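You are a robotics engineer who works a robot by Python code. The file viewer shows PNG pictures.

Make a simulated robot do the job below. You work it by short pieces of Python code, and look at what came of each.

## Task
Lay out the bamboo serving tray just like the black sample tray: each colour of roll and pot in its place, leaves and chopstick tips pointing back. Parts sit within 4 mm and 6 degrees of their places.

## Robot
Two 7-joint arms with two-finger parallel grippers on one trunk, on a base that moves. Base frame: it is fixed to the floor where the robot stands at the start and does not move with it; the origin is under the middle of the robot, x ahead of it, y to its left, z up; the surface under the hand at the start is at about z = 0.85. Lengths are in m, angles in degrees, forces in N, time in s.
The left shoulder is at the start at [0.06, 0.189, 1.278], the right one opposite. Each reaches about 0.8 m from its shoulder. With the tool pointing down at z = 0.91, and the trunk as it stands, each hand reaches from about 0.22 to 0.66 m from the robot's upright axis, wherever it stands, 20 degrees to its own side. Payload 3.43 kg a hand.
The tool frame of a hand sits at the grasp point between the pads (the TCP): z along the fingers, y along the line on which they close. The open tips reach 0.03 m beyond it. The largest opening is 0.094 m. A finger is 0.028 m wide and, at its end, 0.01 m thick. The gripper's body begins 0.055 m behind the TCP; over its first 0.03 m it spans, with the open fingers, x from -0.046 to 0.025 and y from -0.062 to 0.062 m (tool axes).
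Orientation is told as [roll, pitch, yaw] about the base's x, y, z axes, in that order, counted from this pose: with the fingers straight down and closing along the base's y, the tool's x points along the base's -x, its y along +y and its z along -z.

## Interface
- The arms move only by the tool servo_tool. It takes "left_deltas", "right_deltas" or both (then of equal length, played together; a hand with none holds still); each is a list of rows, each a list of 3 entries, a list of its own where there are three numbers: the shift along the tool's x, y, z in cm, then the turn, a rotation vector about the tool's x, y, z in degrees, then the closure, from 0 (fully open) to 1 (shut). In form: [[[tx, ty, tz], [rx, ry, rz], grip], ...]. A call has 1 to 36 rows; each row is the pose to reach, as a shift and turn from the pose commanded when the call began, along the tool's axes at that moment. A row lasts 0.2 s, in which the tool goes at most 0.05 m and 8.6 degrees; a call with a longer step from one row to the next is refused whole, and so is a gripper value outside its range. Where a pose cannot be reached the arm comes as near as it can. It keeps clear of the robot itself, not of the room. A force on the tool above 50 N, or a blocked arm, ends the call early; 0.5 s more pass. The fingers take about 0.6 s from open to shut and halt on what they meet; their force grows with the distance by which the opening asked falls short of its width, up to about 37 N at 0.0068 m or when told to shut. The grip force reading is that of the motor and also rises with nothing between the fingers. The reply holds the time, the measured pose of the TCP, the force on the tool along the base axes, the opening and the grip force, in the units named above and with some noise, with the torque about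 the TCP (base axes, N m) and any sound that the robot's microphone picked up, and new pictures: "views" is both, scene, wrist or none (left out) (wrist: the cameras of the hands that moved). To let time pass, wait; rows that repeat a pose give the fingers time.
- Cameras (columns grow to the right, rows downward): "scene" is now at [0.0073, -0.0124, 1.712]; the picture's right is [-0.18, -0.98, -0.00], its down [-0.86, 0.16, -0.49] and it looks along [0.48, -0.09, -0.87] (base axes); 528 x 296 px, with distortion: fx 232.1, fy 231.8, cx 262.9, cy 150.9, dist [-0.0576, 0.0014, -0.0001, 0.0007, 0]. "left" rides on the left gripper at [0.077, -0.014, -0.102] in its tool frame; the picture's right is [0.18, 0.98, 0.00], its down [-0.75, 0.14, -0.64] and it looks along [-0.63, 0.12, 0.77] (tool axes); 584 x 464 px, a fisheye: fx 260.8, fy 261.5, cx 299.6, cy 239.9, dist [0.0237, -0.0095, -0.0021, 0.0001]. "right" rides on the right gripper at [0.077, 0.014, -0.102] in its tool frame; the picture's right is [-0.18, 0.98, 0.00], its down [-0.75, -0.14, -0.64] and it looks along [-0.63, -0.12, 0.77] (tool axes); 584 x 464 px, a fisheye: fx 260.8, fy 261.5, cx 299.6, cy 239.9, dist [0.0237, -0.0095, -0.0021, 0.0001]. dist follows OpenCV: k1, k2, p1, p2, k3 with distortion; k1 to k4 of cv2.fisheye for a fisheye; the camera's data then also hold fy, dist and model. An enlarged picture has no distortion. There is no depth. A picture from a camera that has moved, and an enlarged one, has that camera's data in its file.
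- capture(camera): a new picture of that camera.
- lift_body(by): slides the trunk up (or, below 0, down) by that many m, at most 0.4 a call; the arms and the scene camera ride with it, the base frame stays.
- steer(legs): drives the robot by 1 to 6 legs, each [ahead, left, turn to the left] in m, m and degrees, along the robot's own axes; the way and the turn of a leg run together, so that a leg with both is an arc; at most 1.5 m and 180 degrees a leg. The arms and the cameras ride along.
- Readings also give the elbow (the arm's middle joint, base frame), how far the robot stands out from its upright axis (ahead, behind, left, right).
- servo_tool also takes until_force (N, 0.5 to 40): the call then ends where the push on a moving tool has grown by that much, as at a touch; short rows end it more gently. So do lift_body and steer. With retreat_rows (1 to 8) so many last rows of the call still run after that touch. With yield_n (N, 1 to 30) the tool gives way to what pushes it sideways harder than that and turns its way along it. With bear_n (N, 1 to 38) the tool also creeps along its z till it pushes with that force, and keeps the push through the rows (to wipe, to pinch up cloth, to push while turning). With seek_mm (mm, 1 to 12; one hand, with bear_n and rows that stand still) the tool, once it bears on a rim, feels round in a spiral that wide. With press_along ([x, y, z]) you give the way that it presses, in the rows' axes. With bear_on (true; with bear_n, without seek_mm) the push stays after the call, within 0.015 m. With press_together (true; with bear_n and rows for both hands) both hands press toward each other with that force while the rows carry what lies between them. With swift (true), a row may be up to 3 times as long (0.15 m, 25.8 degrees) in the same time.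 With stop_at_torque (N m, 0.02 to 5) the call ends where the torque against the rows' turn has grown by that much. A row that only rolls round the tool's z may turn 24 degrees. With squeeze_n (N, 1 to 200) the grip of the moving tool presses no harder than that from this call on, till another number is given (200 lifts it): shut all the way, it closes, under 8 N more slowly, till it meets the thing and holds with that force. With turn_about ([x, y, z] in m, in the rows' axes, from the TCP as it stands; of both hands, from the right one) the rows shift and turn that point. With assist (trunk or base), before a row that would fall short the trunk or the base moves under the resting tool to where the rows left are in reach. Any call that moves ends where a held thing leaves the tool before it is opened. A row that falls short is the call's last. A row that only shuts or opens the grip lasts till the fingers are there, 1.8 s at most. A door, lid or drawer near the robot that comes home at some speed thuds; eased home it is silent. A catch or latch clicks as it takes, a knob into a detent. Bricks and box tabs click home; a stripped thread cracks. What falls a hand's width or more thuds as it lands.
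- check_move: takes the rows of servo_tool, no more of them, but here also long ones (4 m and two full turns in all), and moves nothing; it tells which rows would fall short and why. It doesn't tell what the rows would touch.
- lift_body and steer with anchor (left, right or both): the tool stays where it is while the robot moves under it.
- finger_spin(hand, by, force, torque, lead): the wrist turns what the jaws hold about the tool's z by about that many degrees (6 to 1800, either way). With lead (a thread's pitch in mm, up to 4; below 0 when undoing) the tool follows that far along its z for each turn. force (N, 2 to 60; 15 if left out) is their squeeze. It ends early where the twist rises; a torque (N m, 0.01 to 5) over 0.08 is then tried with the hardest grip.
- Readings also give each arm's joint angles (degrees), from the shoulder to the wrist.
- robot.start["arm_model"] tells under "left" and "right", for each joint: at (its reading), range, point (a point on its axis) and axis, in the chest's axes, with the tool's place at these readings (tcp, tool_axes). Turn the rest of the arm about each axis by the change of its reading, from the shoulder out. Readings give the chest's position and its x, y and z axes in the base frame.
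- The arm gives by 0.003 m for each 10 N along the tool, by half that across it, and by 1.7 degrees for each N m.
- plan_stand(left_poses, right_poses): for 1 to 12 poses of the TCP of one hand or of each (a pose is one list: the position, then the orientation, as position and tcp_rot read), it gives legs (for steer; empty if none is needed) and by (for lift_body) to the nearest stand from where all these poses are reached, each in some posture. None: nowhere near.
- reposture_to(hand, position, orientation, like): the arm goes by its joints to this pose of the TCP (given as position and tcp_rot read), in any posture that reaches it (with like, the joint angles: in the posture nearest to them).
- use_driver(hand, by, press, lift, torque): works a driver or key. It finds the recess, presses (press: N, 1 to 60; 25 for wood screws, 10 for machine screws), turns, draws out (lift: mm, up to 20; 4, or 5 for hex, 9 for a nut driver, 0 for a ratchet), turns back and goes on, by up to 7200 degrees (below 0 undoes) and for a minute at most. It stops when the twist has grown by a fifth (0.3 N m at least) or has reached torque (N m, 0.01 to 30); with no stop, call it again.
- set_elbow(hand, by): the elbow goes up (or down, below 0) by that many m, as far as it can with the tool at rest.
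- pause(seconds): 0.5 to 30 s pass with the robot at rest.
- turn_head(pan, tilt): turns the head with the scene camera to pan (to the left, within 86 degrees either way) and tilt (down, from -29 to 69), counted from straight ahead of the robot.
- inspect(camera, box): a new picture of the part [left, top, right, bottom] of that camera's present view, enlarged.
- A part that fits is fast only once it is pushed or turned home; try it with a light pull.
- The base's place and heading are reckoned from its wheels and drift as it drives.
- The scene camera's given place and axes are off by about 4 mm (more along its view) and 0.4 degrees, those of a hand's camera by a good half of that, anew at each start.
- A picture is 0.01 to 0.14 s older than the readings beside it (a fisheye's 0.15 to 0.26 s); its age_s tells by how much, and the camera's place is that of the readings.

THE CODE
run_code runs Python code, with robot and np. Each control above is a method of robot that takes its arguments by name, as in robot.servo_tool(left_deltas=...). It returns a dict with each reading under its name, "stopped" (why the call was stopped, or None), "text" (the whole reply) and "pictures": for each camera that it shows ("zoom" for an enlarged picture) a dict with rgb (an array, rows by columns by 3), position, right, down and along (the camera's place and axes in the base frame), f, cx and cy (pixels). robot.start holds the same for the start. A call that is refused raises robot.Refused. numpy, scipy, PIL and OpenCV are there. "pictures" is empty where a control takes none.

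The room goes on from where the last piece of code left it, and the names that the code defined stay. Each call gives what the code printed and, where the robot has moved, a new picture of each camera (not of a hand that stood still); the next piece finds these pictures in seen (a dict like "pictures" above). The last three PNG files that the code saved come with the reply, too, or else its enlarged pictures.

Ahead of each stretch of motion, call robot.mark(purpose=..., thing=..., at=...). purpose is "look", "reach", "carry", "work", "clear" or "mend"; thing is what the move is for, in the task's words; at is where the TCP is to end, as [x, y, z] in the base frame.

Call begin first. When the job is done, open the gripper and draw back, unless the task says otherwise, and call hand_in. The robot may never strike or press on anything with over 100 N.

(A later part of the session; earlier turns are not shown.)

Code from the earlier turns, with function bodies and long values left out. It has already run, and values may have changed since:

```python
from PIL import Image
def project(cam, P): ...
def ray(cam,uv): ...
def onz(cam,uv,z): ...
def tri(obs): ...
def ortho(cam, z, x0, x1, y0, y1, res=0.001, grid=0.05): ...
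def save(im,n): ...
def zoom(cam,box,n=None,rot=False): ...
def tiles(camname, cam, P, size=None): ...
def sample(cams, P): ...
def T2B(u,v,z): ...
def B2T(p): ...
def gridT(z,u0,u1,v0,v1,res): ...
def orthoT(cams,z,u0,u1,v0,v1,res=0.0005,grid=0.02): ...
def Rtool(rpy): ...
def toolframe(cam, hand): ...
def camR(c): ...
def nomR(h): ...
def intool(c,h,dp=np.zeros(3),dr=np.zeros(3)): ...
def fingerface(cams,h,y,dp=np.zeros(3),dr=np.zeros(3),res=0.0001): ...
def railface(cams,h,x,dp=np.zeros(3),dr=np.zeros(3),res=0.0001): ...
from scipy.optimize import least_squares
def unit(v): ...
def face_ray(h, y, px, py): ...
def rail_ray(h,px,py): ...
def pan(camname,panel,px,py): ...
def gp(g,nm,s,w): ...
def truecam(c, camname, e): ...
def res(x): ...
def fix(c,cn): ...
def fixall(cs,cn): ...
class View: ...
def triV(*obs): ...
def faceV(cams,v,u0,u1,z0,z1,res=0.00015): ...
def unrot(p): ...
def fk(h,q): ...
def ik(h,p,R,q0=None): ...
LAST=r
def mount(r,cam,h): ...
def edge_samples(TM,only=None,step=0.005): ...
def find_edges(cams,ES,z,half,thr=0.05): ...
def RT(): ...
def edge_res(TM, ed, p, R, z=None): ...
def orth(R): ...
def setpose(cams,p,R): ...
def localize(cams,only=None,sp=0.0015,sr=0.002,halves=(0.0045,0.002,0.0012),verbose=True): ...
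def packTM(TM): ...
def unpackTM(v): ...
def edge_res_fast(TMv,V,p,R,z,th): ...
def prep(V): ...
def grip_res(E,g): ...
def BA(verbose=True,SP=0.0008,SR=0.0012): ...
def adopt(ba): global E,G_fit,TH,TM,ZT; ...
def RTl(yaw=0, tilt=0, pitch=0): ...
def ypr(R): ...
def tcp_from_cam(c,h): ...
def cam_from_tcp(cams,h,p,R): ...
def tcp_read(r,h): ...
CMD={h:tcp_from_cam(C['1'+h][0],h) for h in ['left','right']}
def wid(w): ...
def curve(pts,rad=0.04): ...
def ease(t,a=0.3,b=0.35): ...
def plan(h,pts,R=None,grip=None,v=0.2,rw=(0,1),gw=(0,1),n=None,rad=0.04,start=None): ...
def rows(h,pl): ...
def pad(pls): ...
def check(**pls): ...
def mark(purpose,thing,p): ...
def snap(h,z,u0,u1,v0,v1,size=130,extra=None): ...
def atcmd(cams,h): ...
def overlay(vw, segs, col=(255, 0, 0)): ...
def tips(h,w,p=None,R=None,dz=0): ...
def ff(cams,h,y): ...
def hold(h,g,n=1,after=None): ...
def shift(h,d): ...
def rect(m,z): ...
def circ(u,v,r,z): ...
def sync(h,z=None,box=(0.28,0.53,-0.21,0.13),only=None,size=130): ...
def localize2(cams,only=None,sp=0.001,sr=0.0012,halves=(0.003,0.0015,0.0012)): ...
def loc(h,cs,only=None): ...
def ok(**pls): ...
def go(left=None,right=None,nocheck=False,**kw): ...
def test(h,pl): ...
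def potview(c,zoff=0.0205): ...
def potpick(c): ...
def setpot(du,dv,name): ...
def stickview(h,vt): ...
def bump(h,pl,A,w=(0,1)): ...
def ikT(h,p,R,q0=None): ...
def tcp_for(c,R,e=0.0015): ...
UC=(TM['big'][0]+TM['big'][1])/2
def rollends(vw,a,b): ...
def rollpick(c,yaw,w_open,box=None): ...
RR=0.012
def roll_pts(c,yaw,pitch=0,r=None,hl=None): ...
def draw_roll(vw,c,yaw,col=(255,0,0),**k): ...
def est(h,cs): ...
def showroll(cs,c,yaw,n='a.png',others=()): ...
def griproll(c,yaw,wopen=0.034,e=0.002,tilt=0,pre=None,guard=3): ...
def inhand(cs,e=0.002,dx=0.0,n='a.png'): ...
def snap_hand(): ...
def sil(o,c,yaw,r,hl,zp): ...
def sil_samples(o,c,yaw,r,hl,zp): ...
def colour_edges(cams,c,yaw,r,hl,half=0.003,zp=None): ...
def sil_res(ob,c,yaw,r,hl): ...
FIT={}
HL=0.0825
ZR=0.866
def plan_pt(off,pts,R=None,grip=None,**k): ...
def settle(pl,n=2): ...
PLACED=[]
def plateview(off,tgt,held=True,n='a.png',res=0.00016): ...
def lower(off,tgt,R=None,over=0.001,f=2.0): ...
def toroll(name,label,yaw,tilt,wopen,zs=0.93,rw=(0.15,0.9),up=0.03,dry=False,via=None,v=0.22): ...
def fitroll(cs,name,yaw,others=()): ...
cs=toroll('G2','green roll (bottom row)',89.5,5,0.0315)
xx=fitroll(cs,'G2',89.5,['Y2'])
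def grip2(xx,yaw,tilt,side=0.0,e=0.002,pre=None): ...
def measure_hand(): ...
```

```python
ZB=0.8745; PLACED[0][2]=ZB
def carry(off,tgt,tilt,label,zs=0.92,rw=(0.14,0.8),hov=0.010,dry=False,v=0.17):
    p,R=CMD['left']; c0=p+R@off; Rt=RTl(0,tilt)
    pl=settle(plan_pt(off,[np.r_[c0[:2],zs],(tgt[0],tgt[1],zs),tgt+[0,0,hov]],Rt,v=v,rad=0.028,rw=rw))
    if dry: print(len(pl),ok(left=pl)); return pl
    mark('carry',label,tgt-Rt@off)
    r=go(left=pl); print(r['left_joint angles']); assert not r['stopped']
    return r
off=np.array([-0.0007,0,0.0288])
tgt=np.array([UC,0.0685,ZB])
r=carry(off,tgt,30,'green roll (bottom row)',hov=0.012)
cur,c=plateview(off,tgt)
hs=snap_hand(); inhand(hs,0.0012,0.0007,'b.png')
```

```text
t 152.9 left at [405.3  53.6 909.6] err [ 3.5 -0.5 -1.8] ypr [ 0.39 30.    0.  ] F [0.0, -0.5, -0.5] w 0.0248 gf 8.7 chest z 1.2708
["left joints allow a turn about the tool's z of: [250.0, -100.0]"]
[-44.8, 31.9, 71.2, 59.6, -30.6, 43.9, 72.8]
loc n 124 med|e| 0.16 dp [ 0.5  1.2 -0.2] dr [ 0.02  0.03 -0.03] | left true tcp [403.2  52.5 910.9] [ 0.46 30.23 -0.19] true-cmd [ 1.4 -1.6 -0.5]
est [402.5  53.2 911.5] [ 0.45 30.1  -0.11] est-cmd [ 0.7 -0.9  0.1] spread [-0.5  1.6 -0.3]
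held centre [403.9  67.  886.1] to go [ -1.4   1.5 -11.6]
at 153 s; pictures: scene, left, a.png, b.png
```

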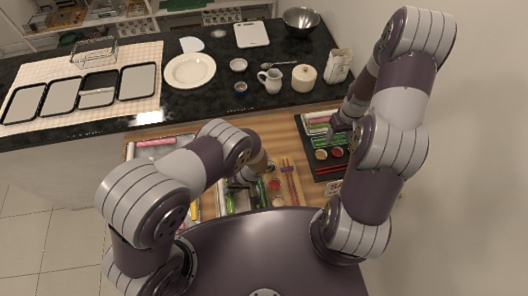

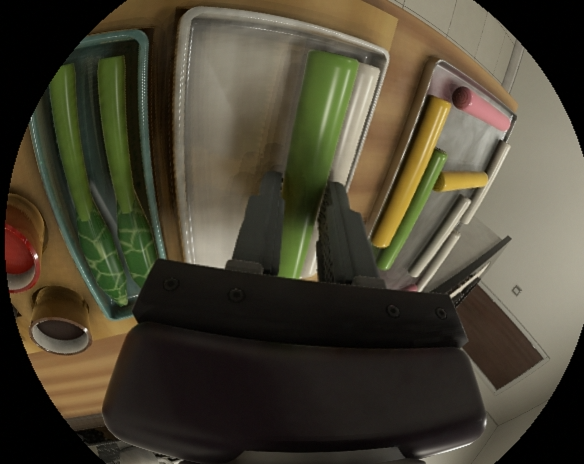

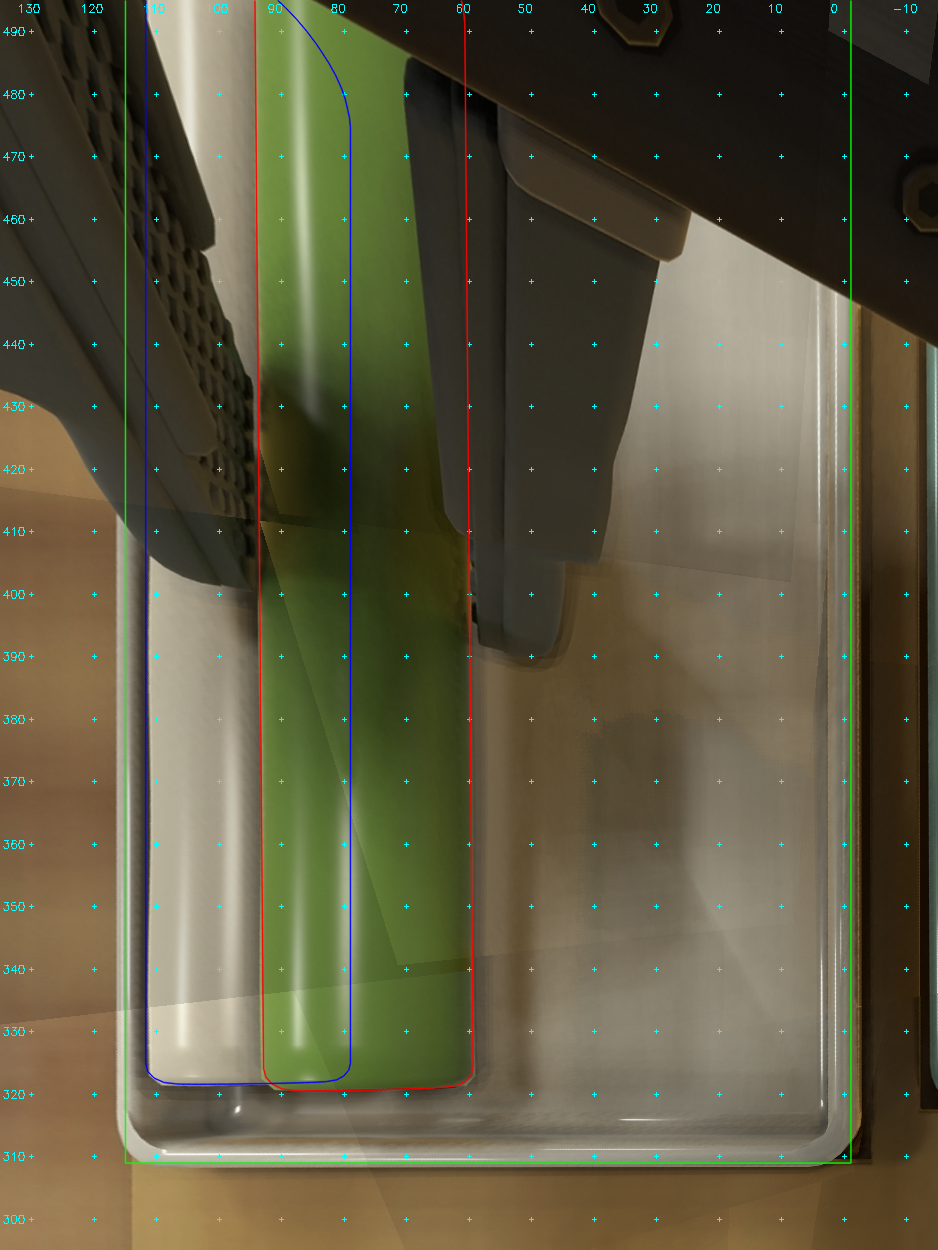

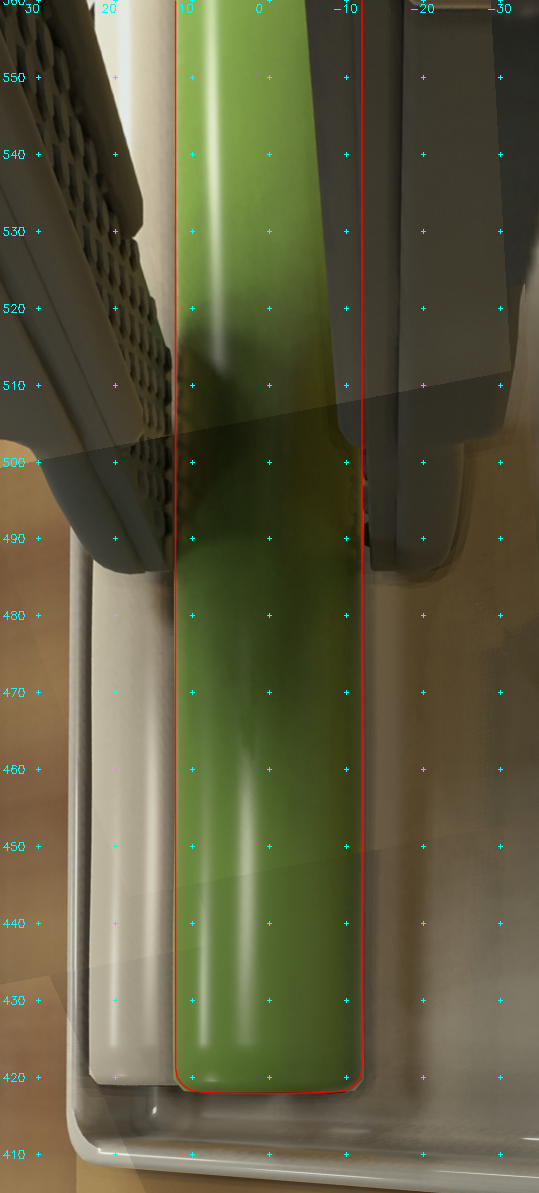

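```python
def release(label,w=0.032,n=3):
    p,R=CMD['left']; mark('clear',label,p-R[:,2]*0.03)
    return go(left=hold('left',wid(w),n))
r=lower(off,tgt+[0.0004,-0.0003,0.002],RTl(0.1,30),over=0.0)
r=release('green roll (bottom row)')
cur,c=plateview(off,tgt,held=False)
```

```text
t 154.5 left at [405.9  54.  900.5] err [ 3.7  0.2 -0.9] ypr [-0.26 29.7  -0.12] F [0.8, 0.0, -0.5] w 0.0248 gf 8.7 chest z 1.2708
["left joints allow a turn about the tool's z of: [260.0, -100.0]"]
roll centre z about 0.8773584683710082
t 155.5 left at [405.9  54.2 901. ] err [ 3.7  0.4 -0.4] ypr [-0.43 29.8   0.23] F [-0.1, -0.2, 1.0] w 0.0314 gf 0.0 chest z 1.2708
["left joints allow a turn about the tool's z of: [260.0, -100.0]"]
loc n 113 med|e| 0.18 dp [ 0.8  0.6 -0.1] dr [0.03 0.01 0.  ] | left true tcp [402.1  53.5 902. ] [-0.27 29.74  0.07] true-cmd [-0.1 -0.3  0.6]
est [402.1  54.3 902.7] [-0.35 29.75  0.15] est-cmd [-0.1  0.5  1.2] spread [1.5 0.6 0.2]
at 156 s; pictures: scene, left, a.png
```

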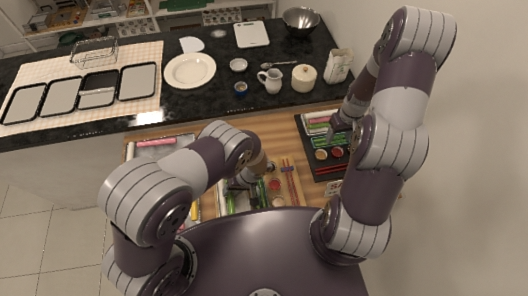

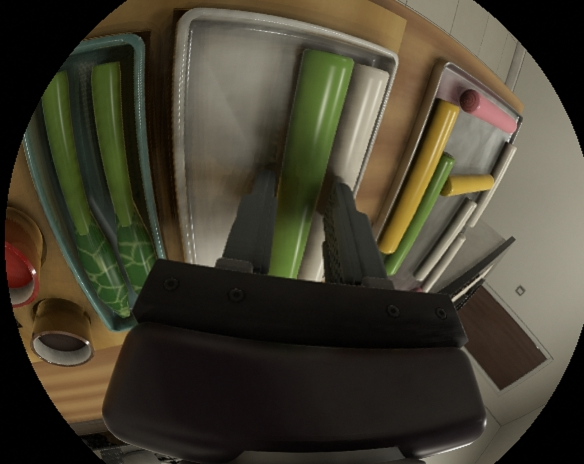

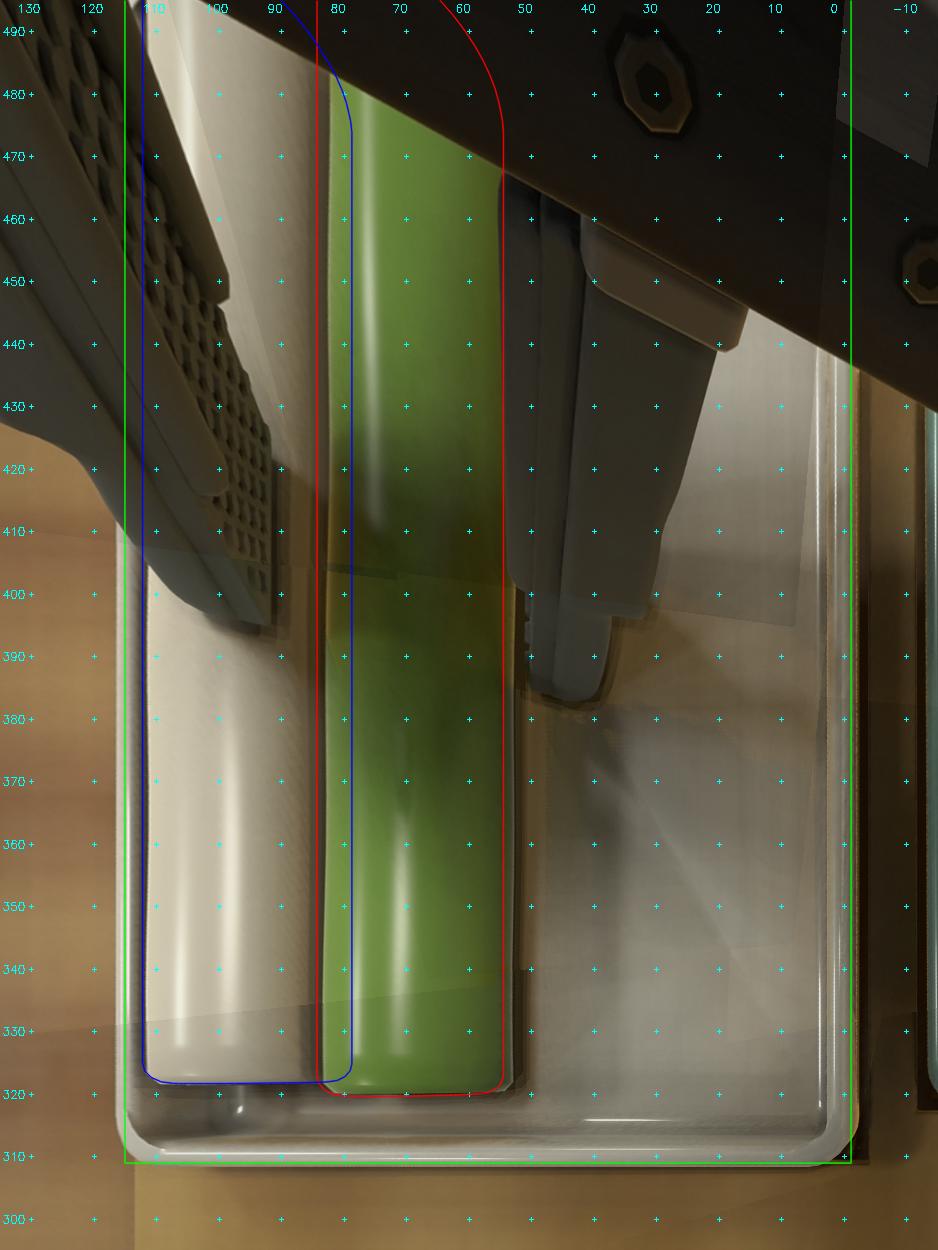

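```python
PLACED.append(np.array([UC+0.0003,0.0672,ZB]))
cs=toroll('Y2','yellow roll (bottom row)',90.4,6,0.032)
xx=fitroll(cs,'Y2',90.4)
def headview(n='b.png',draw=None):
    ss=snap('scene',0.87,0.30,0.53,-0.21,0.13,size=88)
    cur,_=localize(fixall(ss,'scene'),only=['tray','rest','big','nar'],sp=0.003,sr=0.002,halves=(0.004,0.002,0.0012))
    w=View(cur,ZB,0.31,0.52,-0.02,0.135,0.00018,0.01)
    for q in (PLACED if draw is None else draw): draw_roll(w,q,0,(0,0,255))
    save(w.im,n); return cur
hv=headview()
```

```text
t 160.6 left at [423.8 349.3 919.9] err [ 2.6  1.3 -1.8] ypr [90.7  6.4 -0.1] F [-0.3, 0.0, -1.3] w 0.0315 gf 0.0 chest z 1.2674
["left joints allow a turn about the tool's z of: [270.0, -100.0]"]
[29.0, 19.4, 74.0, 69.3, -7.6, 23.1, 69.3]
est [421.8 349.5 921.8] [90.67  6.35 -0.15] est-cmd [0.6 1.5 0.1] spread [-2.2  0.5 -0.1]
roll [416.5 348.5] yaw 90.3 z 866.0 vs earlier [1.2 0.6] med 0.19
loc n 283 med|e| mm 0.13 dpT [-3.   3.2 -0.7] drT [-0.2  -0.07 -0.03]
at 161 s; pictures: scene, left, a.png, b.png
```

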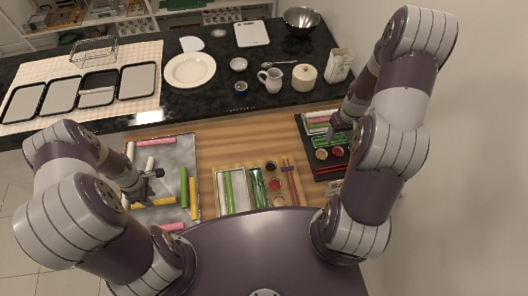

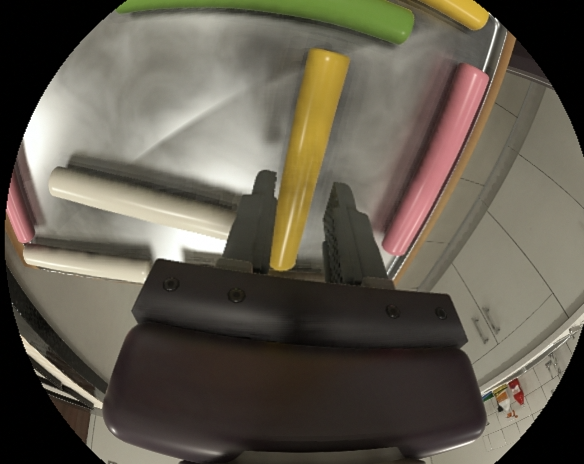

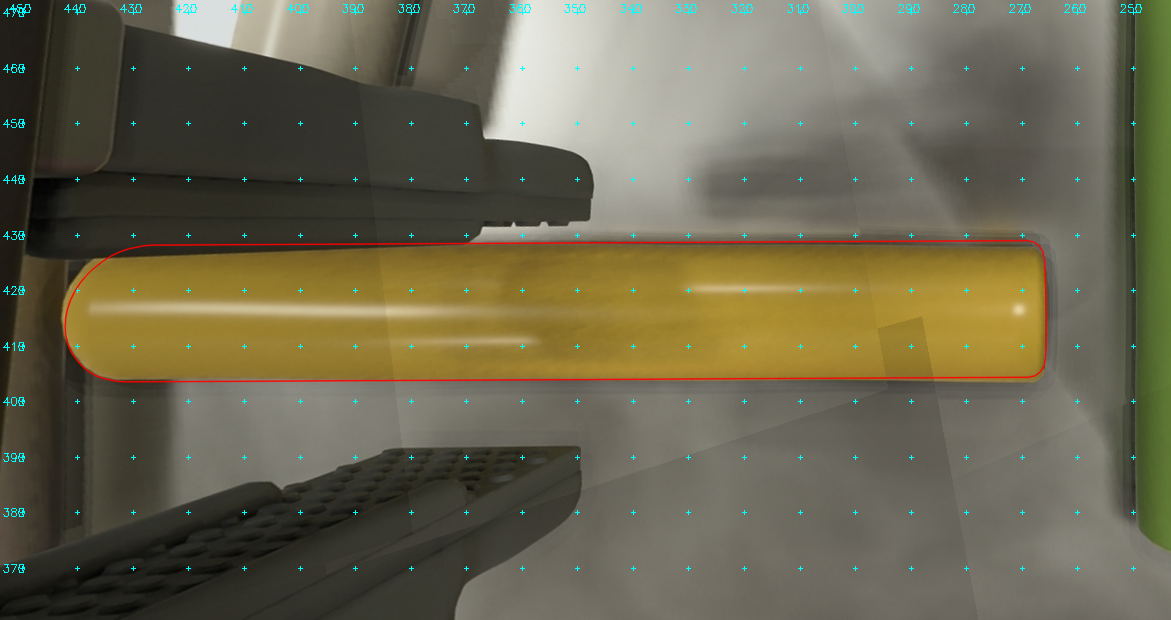

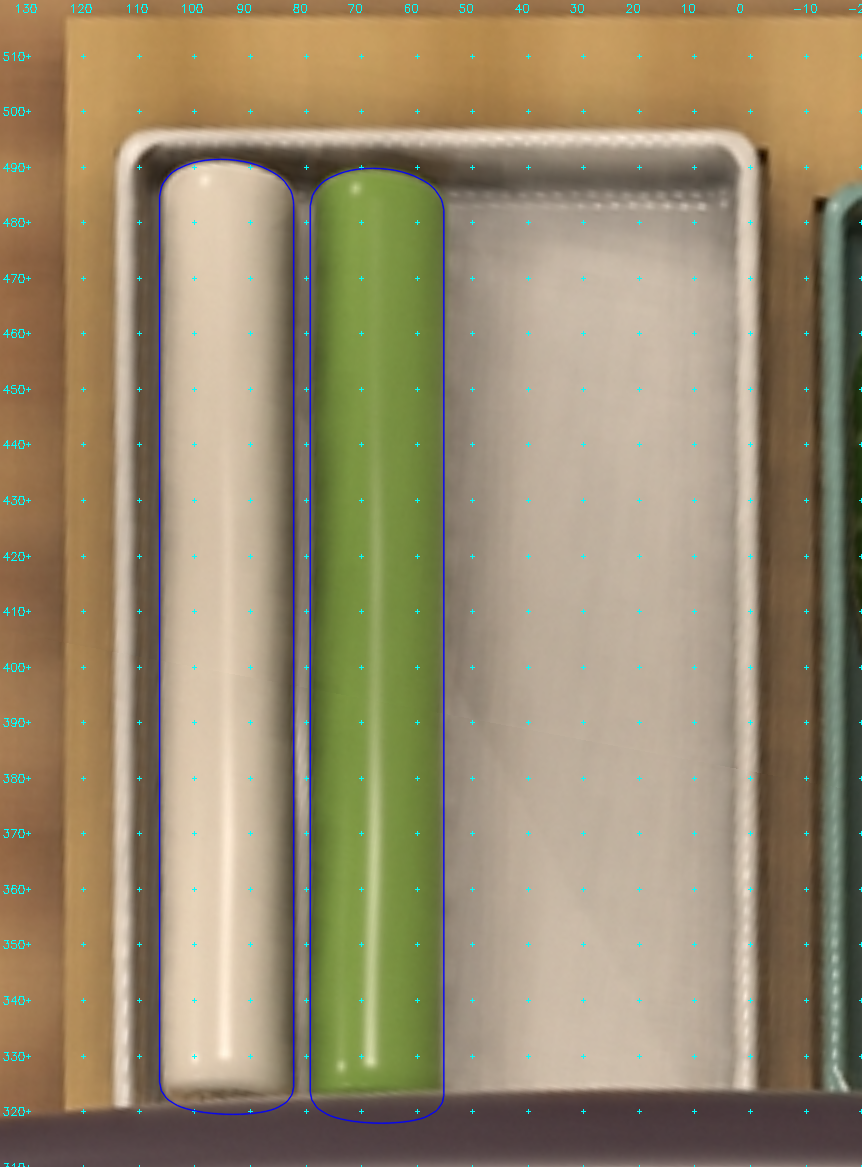

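```python
PLACED[0][1]=0.0941; PLACED[1][1]=0.0670
off=grip2(xx+[-0.0003,0,0,0],90.2,6,e=0.0025)
save(np.array(Image.open('a.png')),'b.png')
tgt=np.array([UC,0.0419,ZB])
r=carry(off,tgt,30,'yellow roll (bottom row)',hov=0.012)
cur,c=plateview(off,tgt)
```

```text
t 162.5 left at [422.  348.4 891. ] err [ 2.9 -0.1 -2.3] ypr [90.18  6.    0.1 ] F [-0.3, -0.2, 0.2] w 0.0315 gf 0.0 chest z 1.2674
["left joints allow a turn about the tool's z of: [320.0, -100.0]"]
t 163.6 left at [421.1 349.6 891.1] err [ 2.1  1.  -2.2] ypr [90.18  6.1   0.1 ] F [0.2, -0.3, 0.2] w 0.0242 gf 5.9 chest z 1.2674
["left joints allow a turn about the tool's z of: [320.0, -100.0]"]
[-0.02, -0.2, -0.11]
est [417.4 349.6 892.9] [90.19  6.11  0.04] est-cmd [-1.6  1.  -0.5] spread [1.3 0.9 0.1]
e by readings 3.0 in hand: dx -0.2 dy 0.1 yaw -0.00 e 2.5
t 169.4 left at [405.   27.1 909.6] err [ 2.3 -1.  -0.7] ypr [-0.17 29.8   0.12] F [-0.6, 0.3, -1.2] w 0.0242 gf 4.5 chest z 1.2674
["left joints allow a turn about the tool's z of: [250.0, -100.0]"]
[-47.6, 34.2, 68.0, 57.9, -27.4, 46.3, 71.6]
loc n 128 med|e| 0.16 dp [-1.   1.8 -0.6] dr [0.04 0.03 0.01] | left true tcp [402.1  26.6 911.2] [-0.15 29.88  0.16] true-cmd [-0.6 -1.5  0.8]
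est [402.5  26.7 911.8] [-0.16 29.82  0.12] est-cmd [-0.2 -1.5  1.5] spread [-1.3  1.7 -0.9]
held centre [401.8  40.3 887.3] to go [  0.7   1.6 -12.8]
at 169 s; pictures: scene, left, b.png, a.png
```

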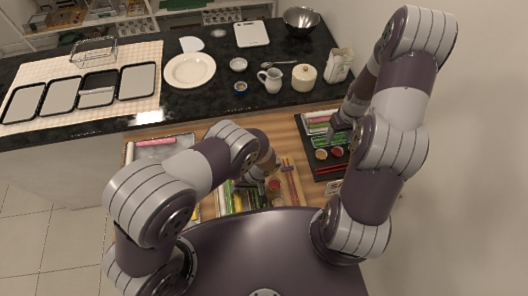

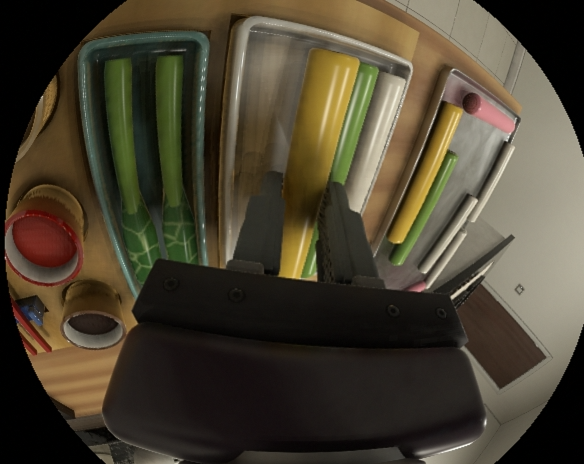

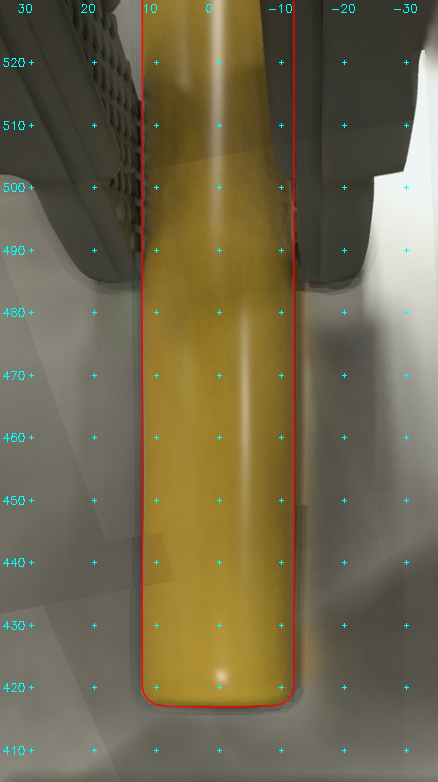

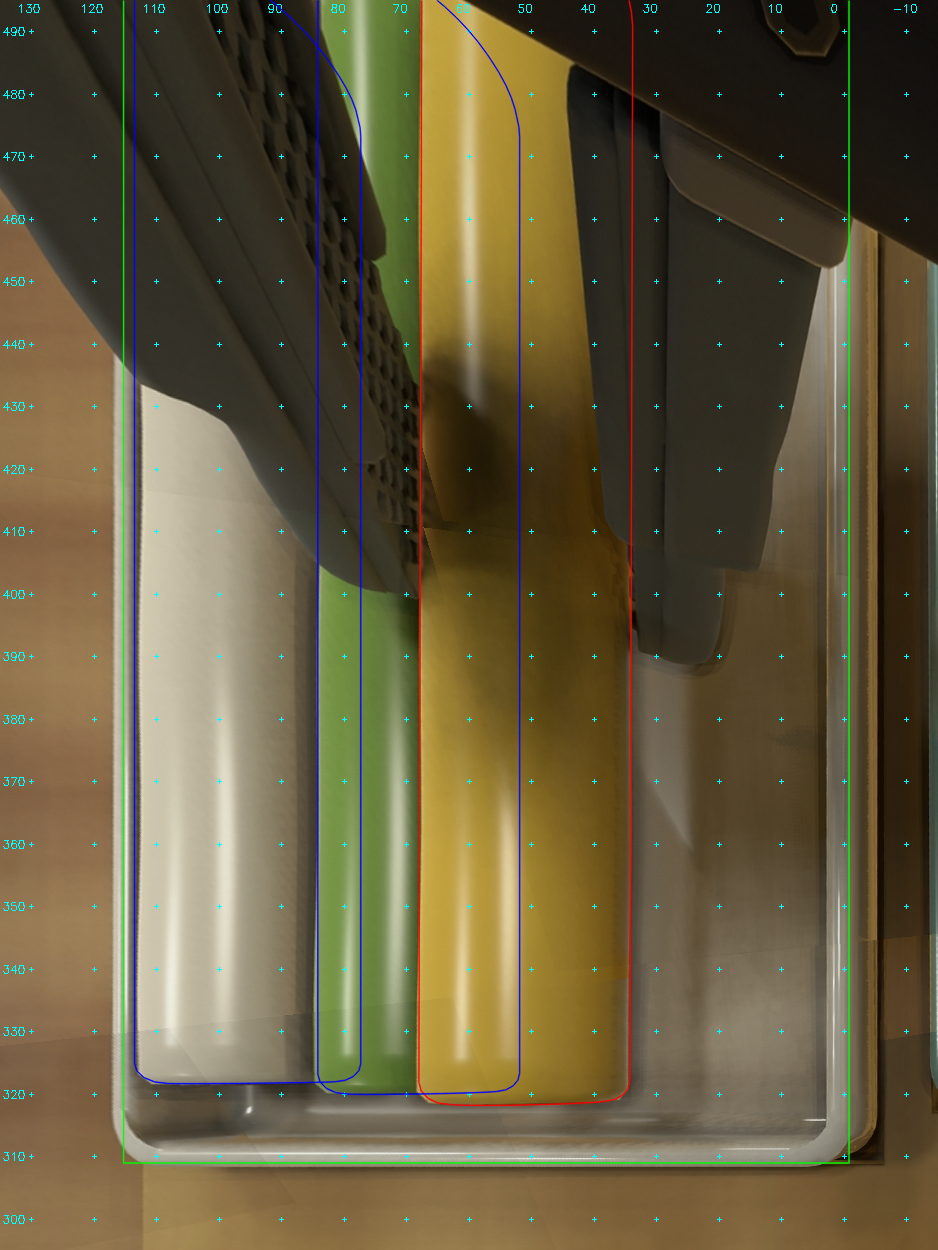

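```python
r=lower(off,tgt+[0,0,0.0028],RTl(0,30),over=0.0)
r=release('yellow roll (bottom row)')
cur,c=plateview(off,tgt,held=False)
```

```text
t 170.9 left at [404.5  29.4 899.1] err [ 1.8  1.2 -2. ] ypr [ 0.22 30.3  -0.46] F [0.9, 0.1, 1.0] w 0.0242 gf 5.7 chest z 1.2674
["left joints allow a turn about the tool's z of: [250.0, -100.0]"]
roll centre z about 0.8770611691010567
t 172.0 left at [404.6  30.5 900.3] err [ 1.9  2.4 -0.8] ypr [ 0.06 29.8  -0.35] F [1.2, 1.8, 7.0] w 0.0315 gf 0.2 chest z 1.2674
["left joints allow a turn about the tool's z of: [250.0, -100.0]"]
loc n 119 med|e| 0.20 dp [ 1.4  1.1 -1.3] dr [-0.02 -0.02  0.05] | left true tcp [402.2  29.  902.1] [-0.03 30.   -0.21] true-cmd [-0.5  0.8  0.9]
est [401.2  29.9 903. ] [-0.02 29.91 -0.26] est-cmd [-1.5  1.8  1.8] spread [ 0.6  1.9 -1.7]
at 172 s; pictures: scene, left, a.png
```

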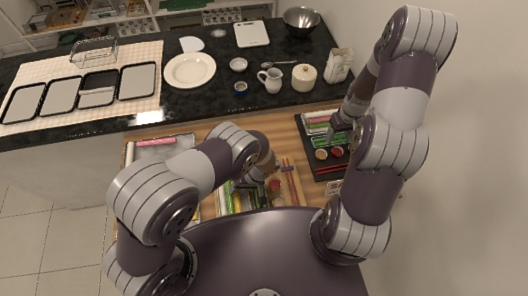

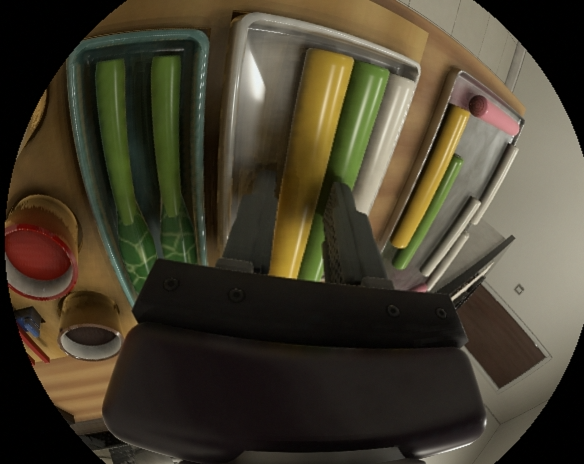

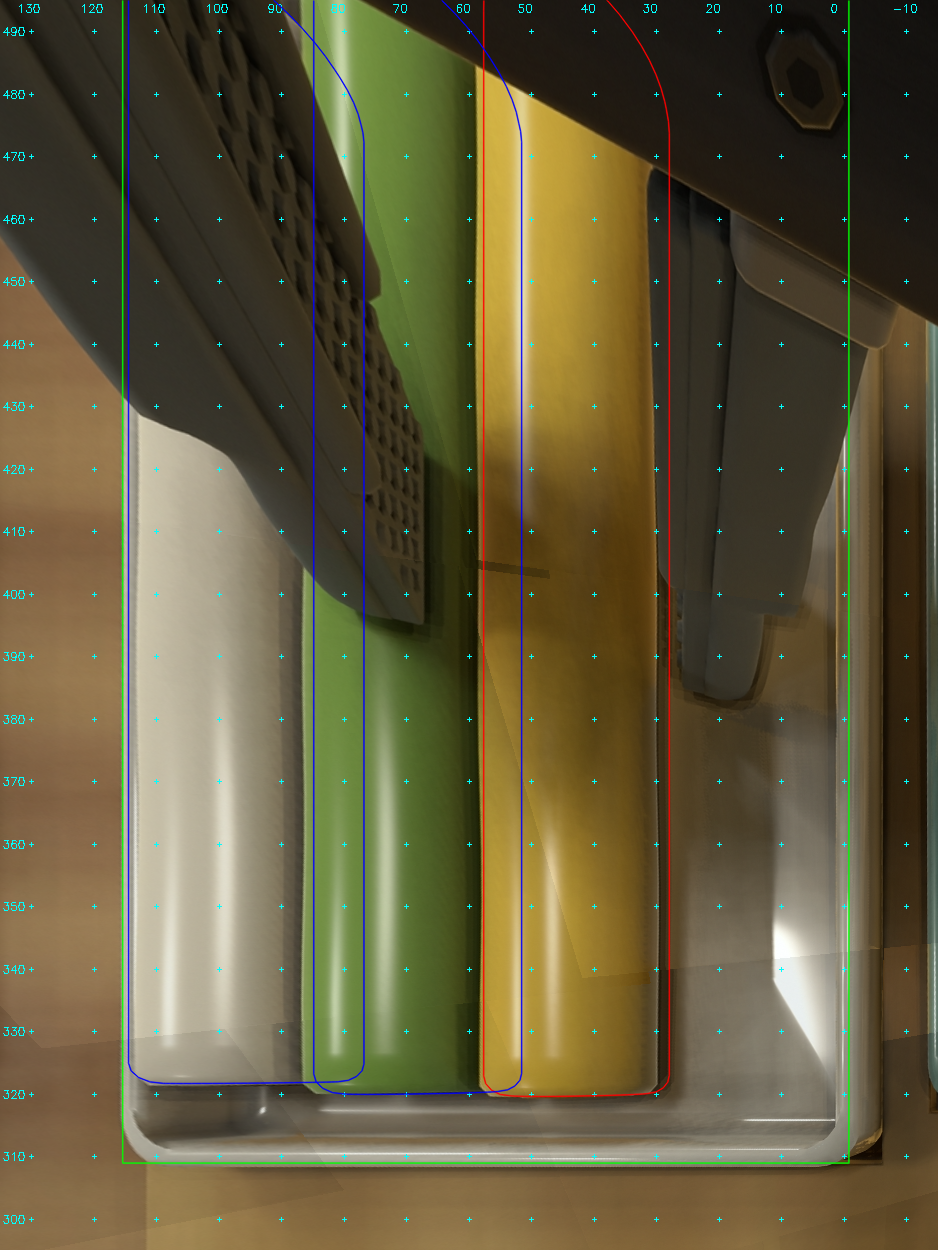

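```python
PLACED[1][1]=0.0688; PLACED.append(np.array([UC,0.0433,ZB]))
cs=toroll('W2','white roll (bottom row, right)',-12.0,0,0.032)
xx=fitroll(cs,'W2',-12.0)
hv=headview()
```

```text
t 175.5 left at [532.7 381.5 920.5] err [ 2.1  0.6 -1.5] ypr [-11.81   0.3    0.1 ] F [0.4, -0.4, -0.5] w 0.0321 gf 0.1 chest z 1.2678
["left joints allow a turn about the tool's z of: [130.0, -210.0]"]
[27.1, 51.2, 26.7, 81.8, -0.7, 20.0, -37.9]
est [529.4 381.7 922.2] [-11.87   0.32   0.12] est-cmd [-1.2  0.8  0.2] spread [0.4 0.3 0.2]
roll [531.1 381.2] yaw -12.18 z 867.0 vs earlier [0.5 0.3] med 0.19
loc n 279 med|e| mm 0.08 dpT [-3.8  0.3 -0.5] drT [-0.03 -0.11  0.02]
at 175 s; pictures: scene, left, a.png, b.png
```

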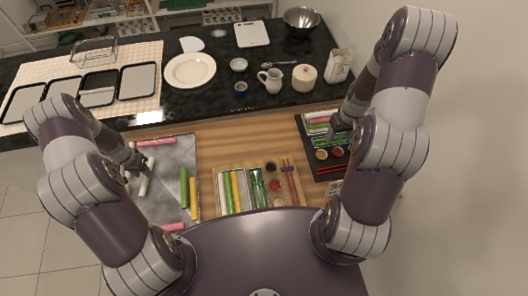

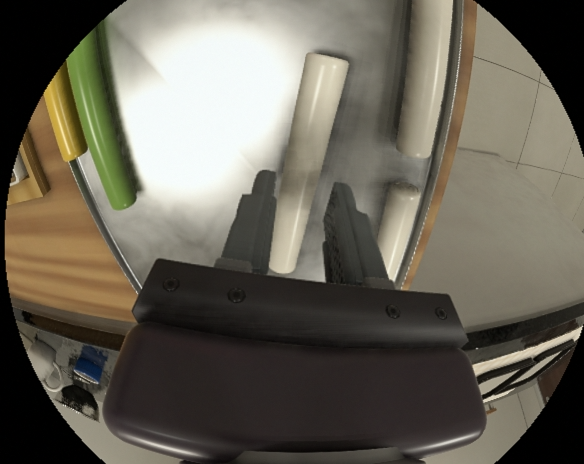

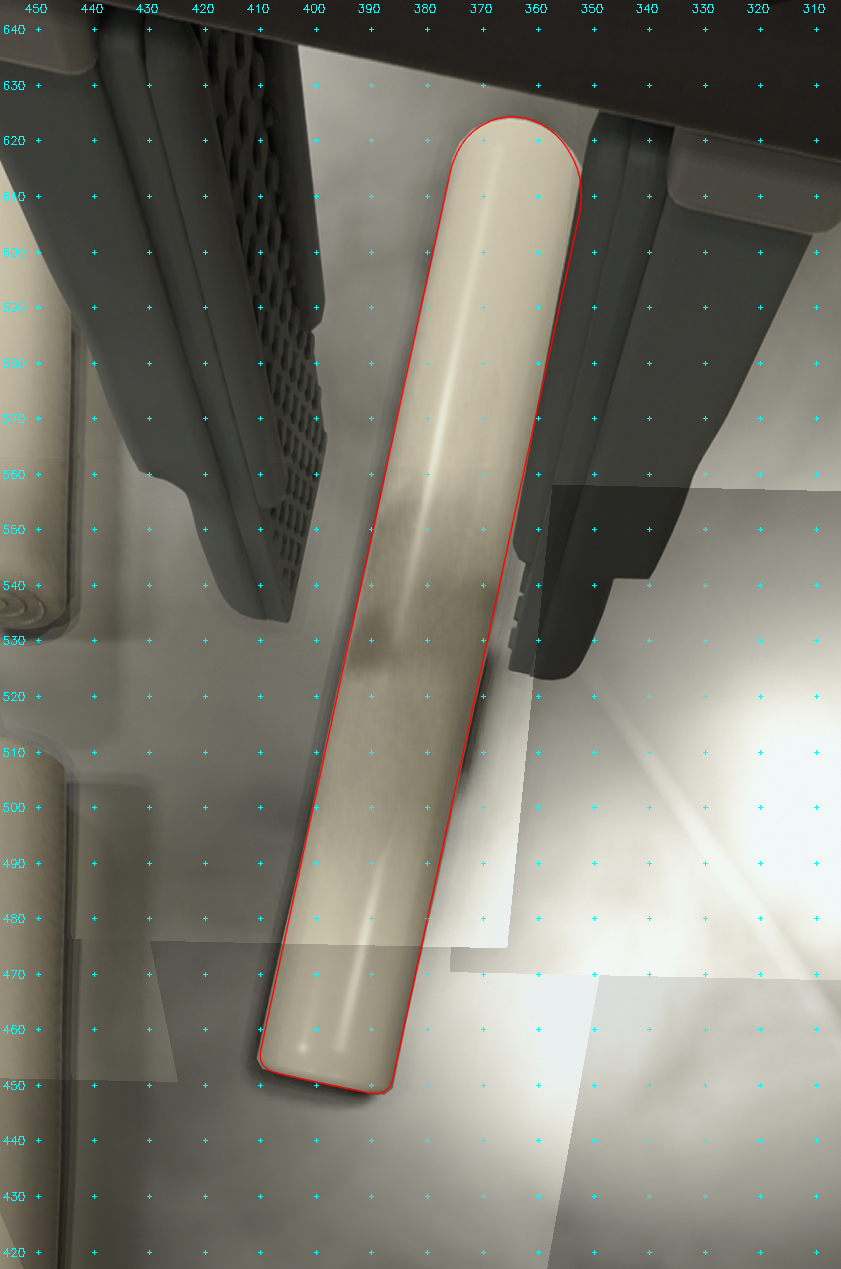

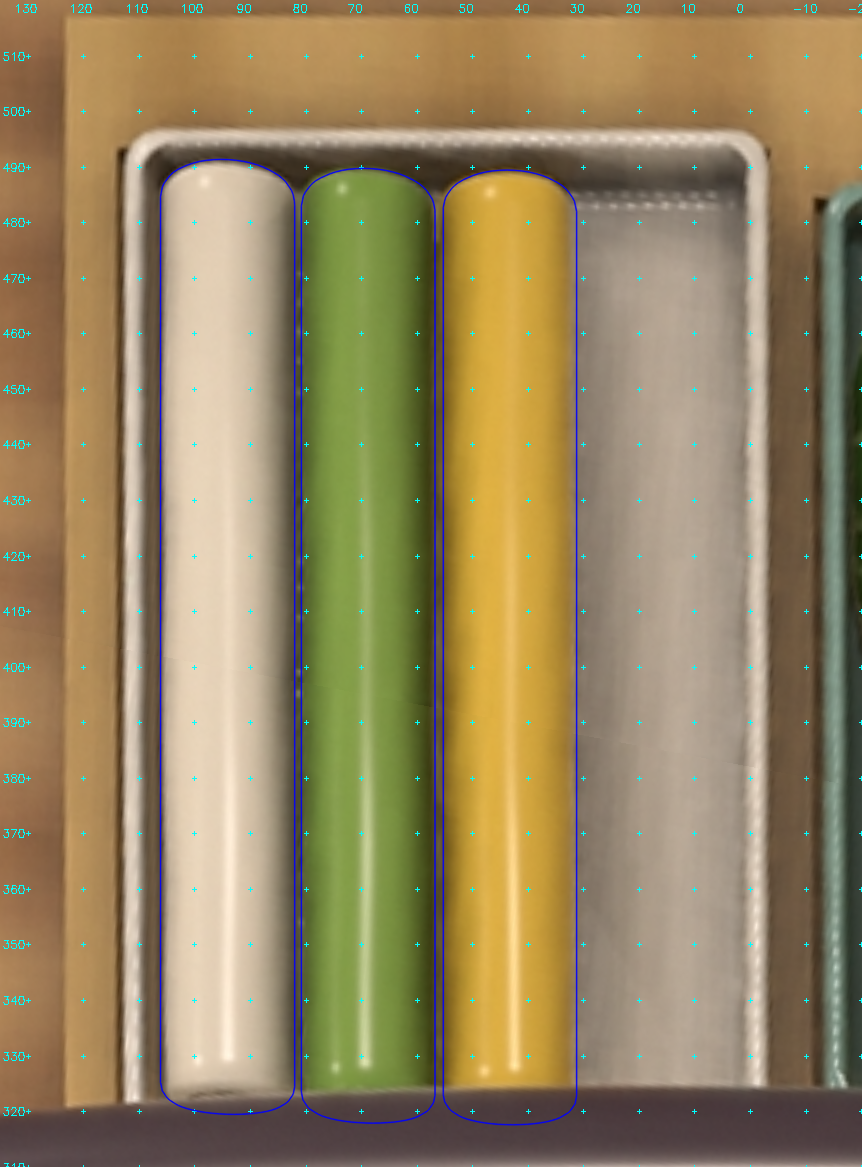

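```python
PLACED[0][1]=0.0937; PLACED[1][1]=0.0685; PLACED[2][1]=0.0432
off=grip2(xx,-12.2,0,e=0.0015)
save(np.array(Image.open('a.png')),'b.png')
tgt=np.array([UC,0.0176,ZB])
r=carry(off,tgt,12,'white roll (bottom row, right)',hov=0.018,zs=0.925)
cur,c=plateview(off,tgt)
```

```text
t 177.2 left at [533.3 382.8 891.5] err [ 2.2  1.6 -3. ] ypr [-12.32  -0.3   -0.3 ] F [0.2, -0.2, -0.2] w 0.0321 gf 0.1 chest z 1.2678
["left joints allow a turn about the tool's z of: [130.0, -210.0]"]
t 179.1 left at [534.7 380.8 891.1] err [ 3.6 -0.4 -3.4] ypr [-12.32  -0.3   -0.2 ] F [0.5, 0.0, -0.2] w 0.0246 gf 5.8 chest z 1.2678
["left joints allow a turn about the tool's z of: [130.0, -210.0]"]
[0.02, 0.12, -0.01]
est [531.7 381.1 892.8] [-12.31  -0.29  -0.2 ] est-cmd [ 0.5 -0.1 -1.7] spread [-0.   0.2  0.3]
e by readings 3.2 in hand: dx 0.5 dy -0.2 yaw 0.18 e 6.6
t 184.0 left at [404.8  11.8 915.1] err [ 2.8 -1.  -0.3] ypr [-0.13 11.6   0.1 ] F [-0.3, 0.5, -0.5] w 0.0246 gf 5.7 chest z 1.2699
["left joints allow a turn about the tool's z of: [260.0, -110.0]"]
[-42.4, 27.5, 64.0, 74.9, -22.5, 22.8, 64.1]
loc n 136 med|e| 0.06 dp [ 0.  -2.4 -0.3] dr [-0.06 -0.02 -0.05] | left true tcp [401.9  10.8 916. ] [-0.27 11.63 -0.16] true-cmd [-0.1 -1.9  0.6]
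est [401.7  13.3 916.8] [-0.18 11.65 -0.02] est-cmd [-0.2  0.6  1.4] spread [-0.1 -2.3  0.1]
held centre [402.5  15.5 893.1] to go [ -0.    2.1 -18.6]
at 184 s; pictures: scene, left, b.png, a.png
```

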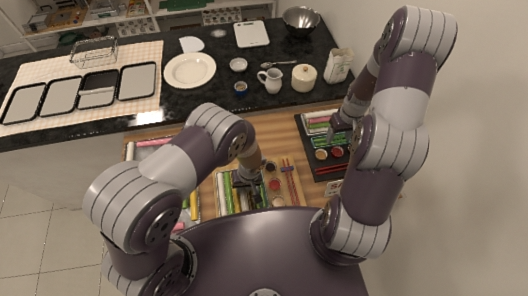

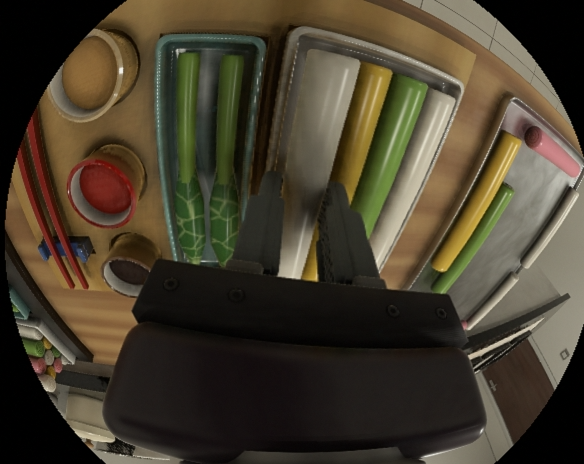

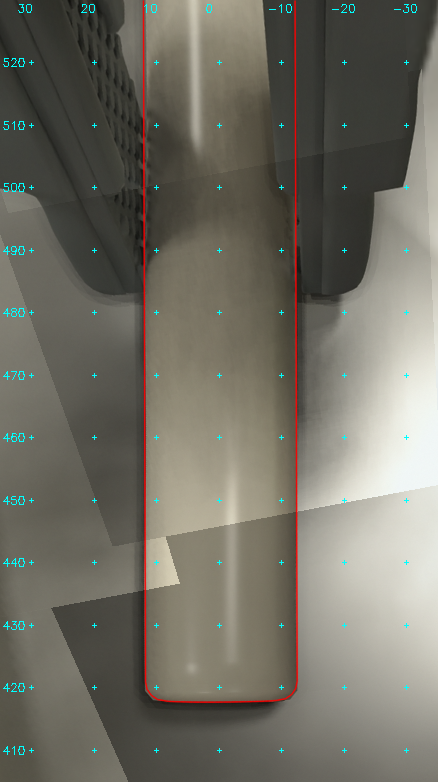

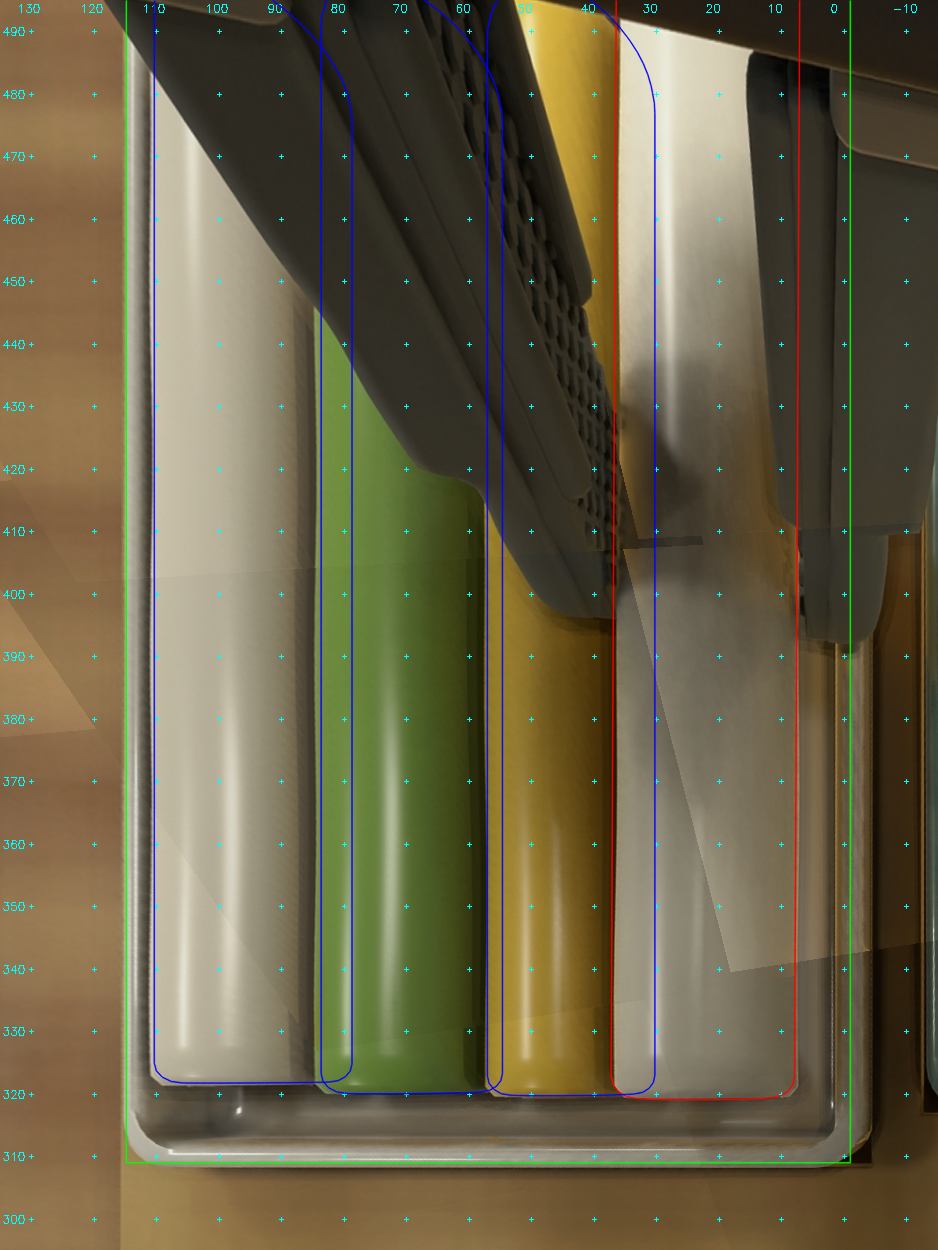

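```python
off=np.array([-0.0005,0,0.0265])
r=lower(off,tgt+[0,0.0002,0.0115],RTl(0,12),over=0.0)
r=release('white roll (bottom row, right)')
cur,c=plateview(off,tgt,held=False)
```

```text
t 186.0 left at [406.   13.7 910.4] err [ 4.   1.4 -1.5] ypr [ 0.19 12.1   0.  ] F [0.0, 0.5, -0.4] w 0.0246 gf 5.6 chest z 1.2699
STOPPED stopped in row 6 (left hand): the force on the tool changed by as much as was asked; the commanded pose now lies on the row's line, as far along as the tool got
["left joints allow a turn about the tool's z of: [260.0, -110.0]", "stopped in row 6 (left hand): the force on the tool changed by as much as was asked; the commanded pose now lies on the row's line, as far along as the tool got"]
roll centre z about 0.8862790885805542
t 187.0 left at [406.3  14.1 910.6] err [ 4.3  1.8 -1.6] ypr [ 0.19 12.1   0.  ] F [0.9, 1.6, 2.9] w 0.0315 gf 0.1 chest z 1.2699
["left joints allow a turn about the tool's z of: [260.0, -110.0]"]
loc n 139 med|e| 0.09 dp [ 0.1  0.8 -0.8] dr [ 0.04  0.01 -0.03] | left true tcp [402.9  13.9 912.3] [ 0.25 12.11 -0.17] true-cmd [0.9 1.6 0.1]
est [403.   14.3 913. ] [ 0.23 12.09 -0.09] est-cmd [1.  2.  0.8] spread [ 0.4  0.3 -1.2]
at 187 s; pictures: scene, left, a.png
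```

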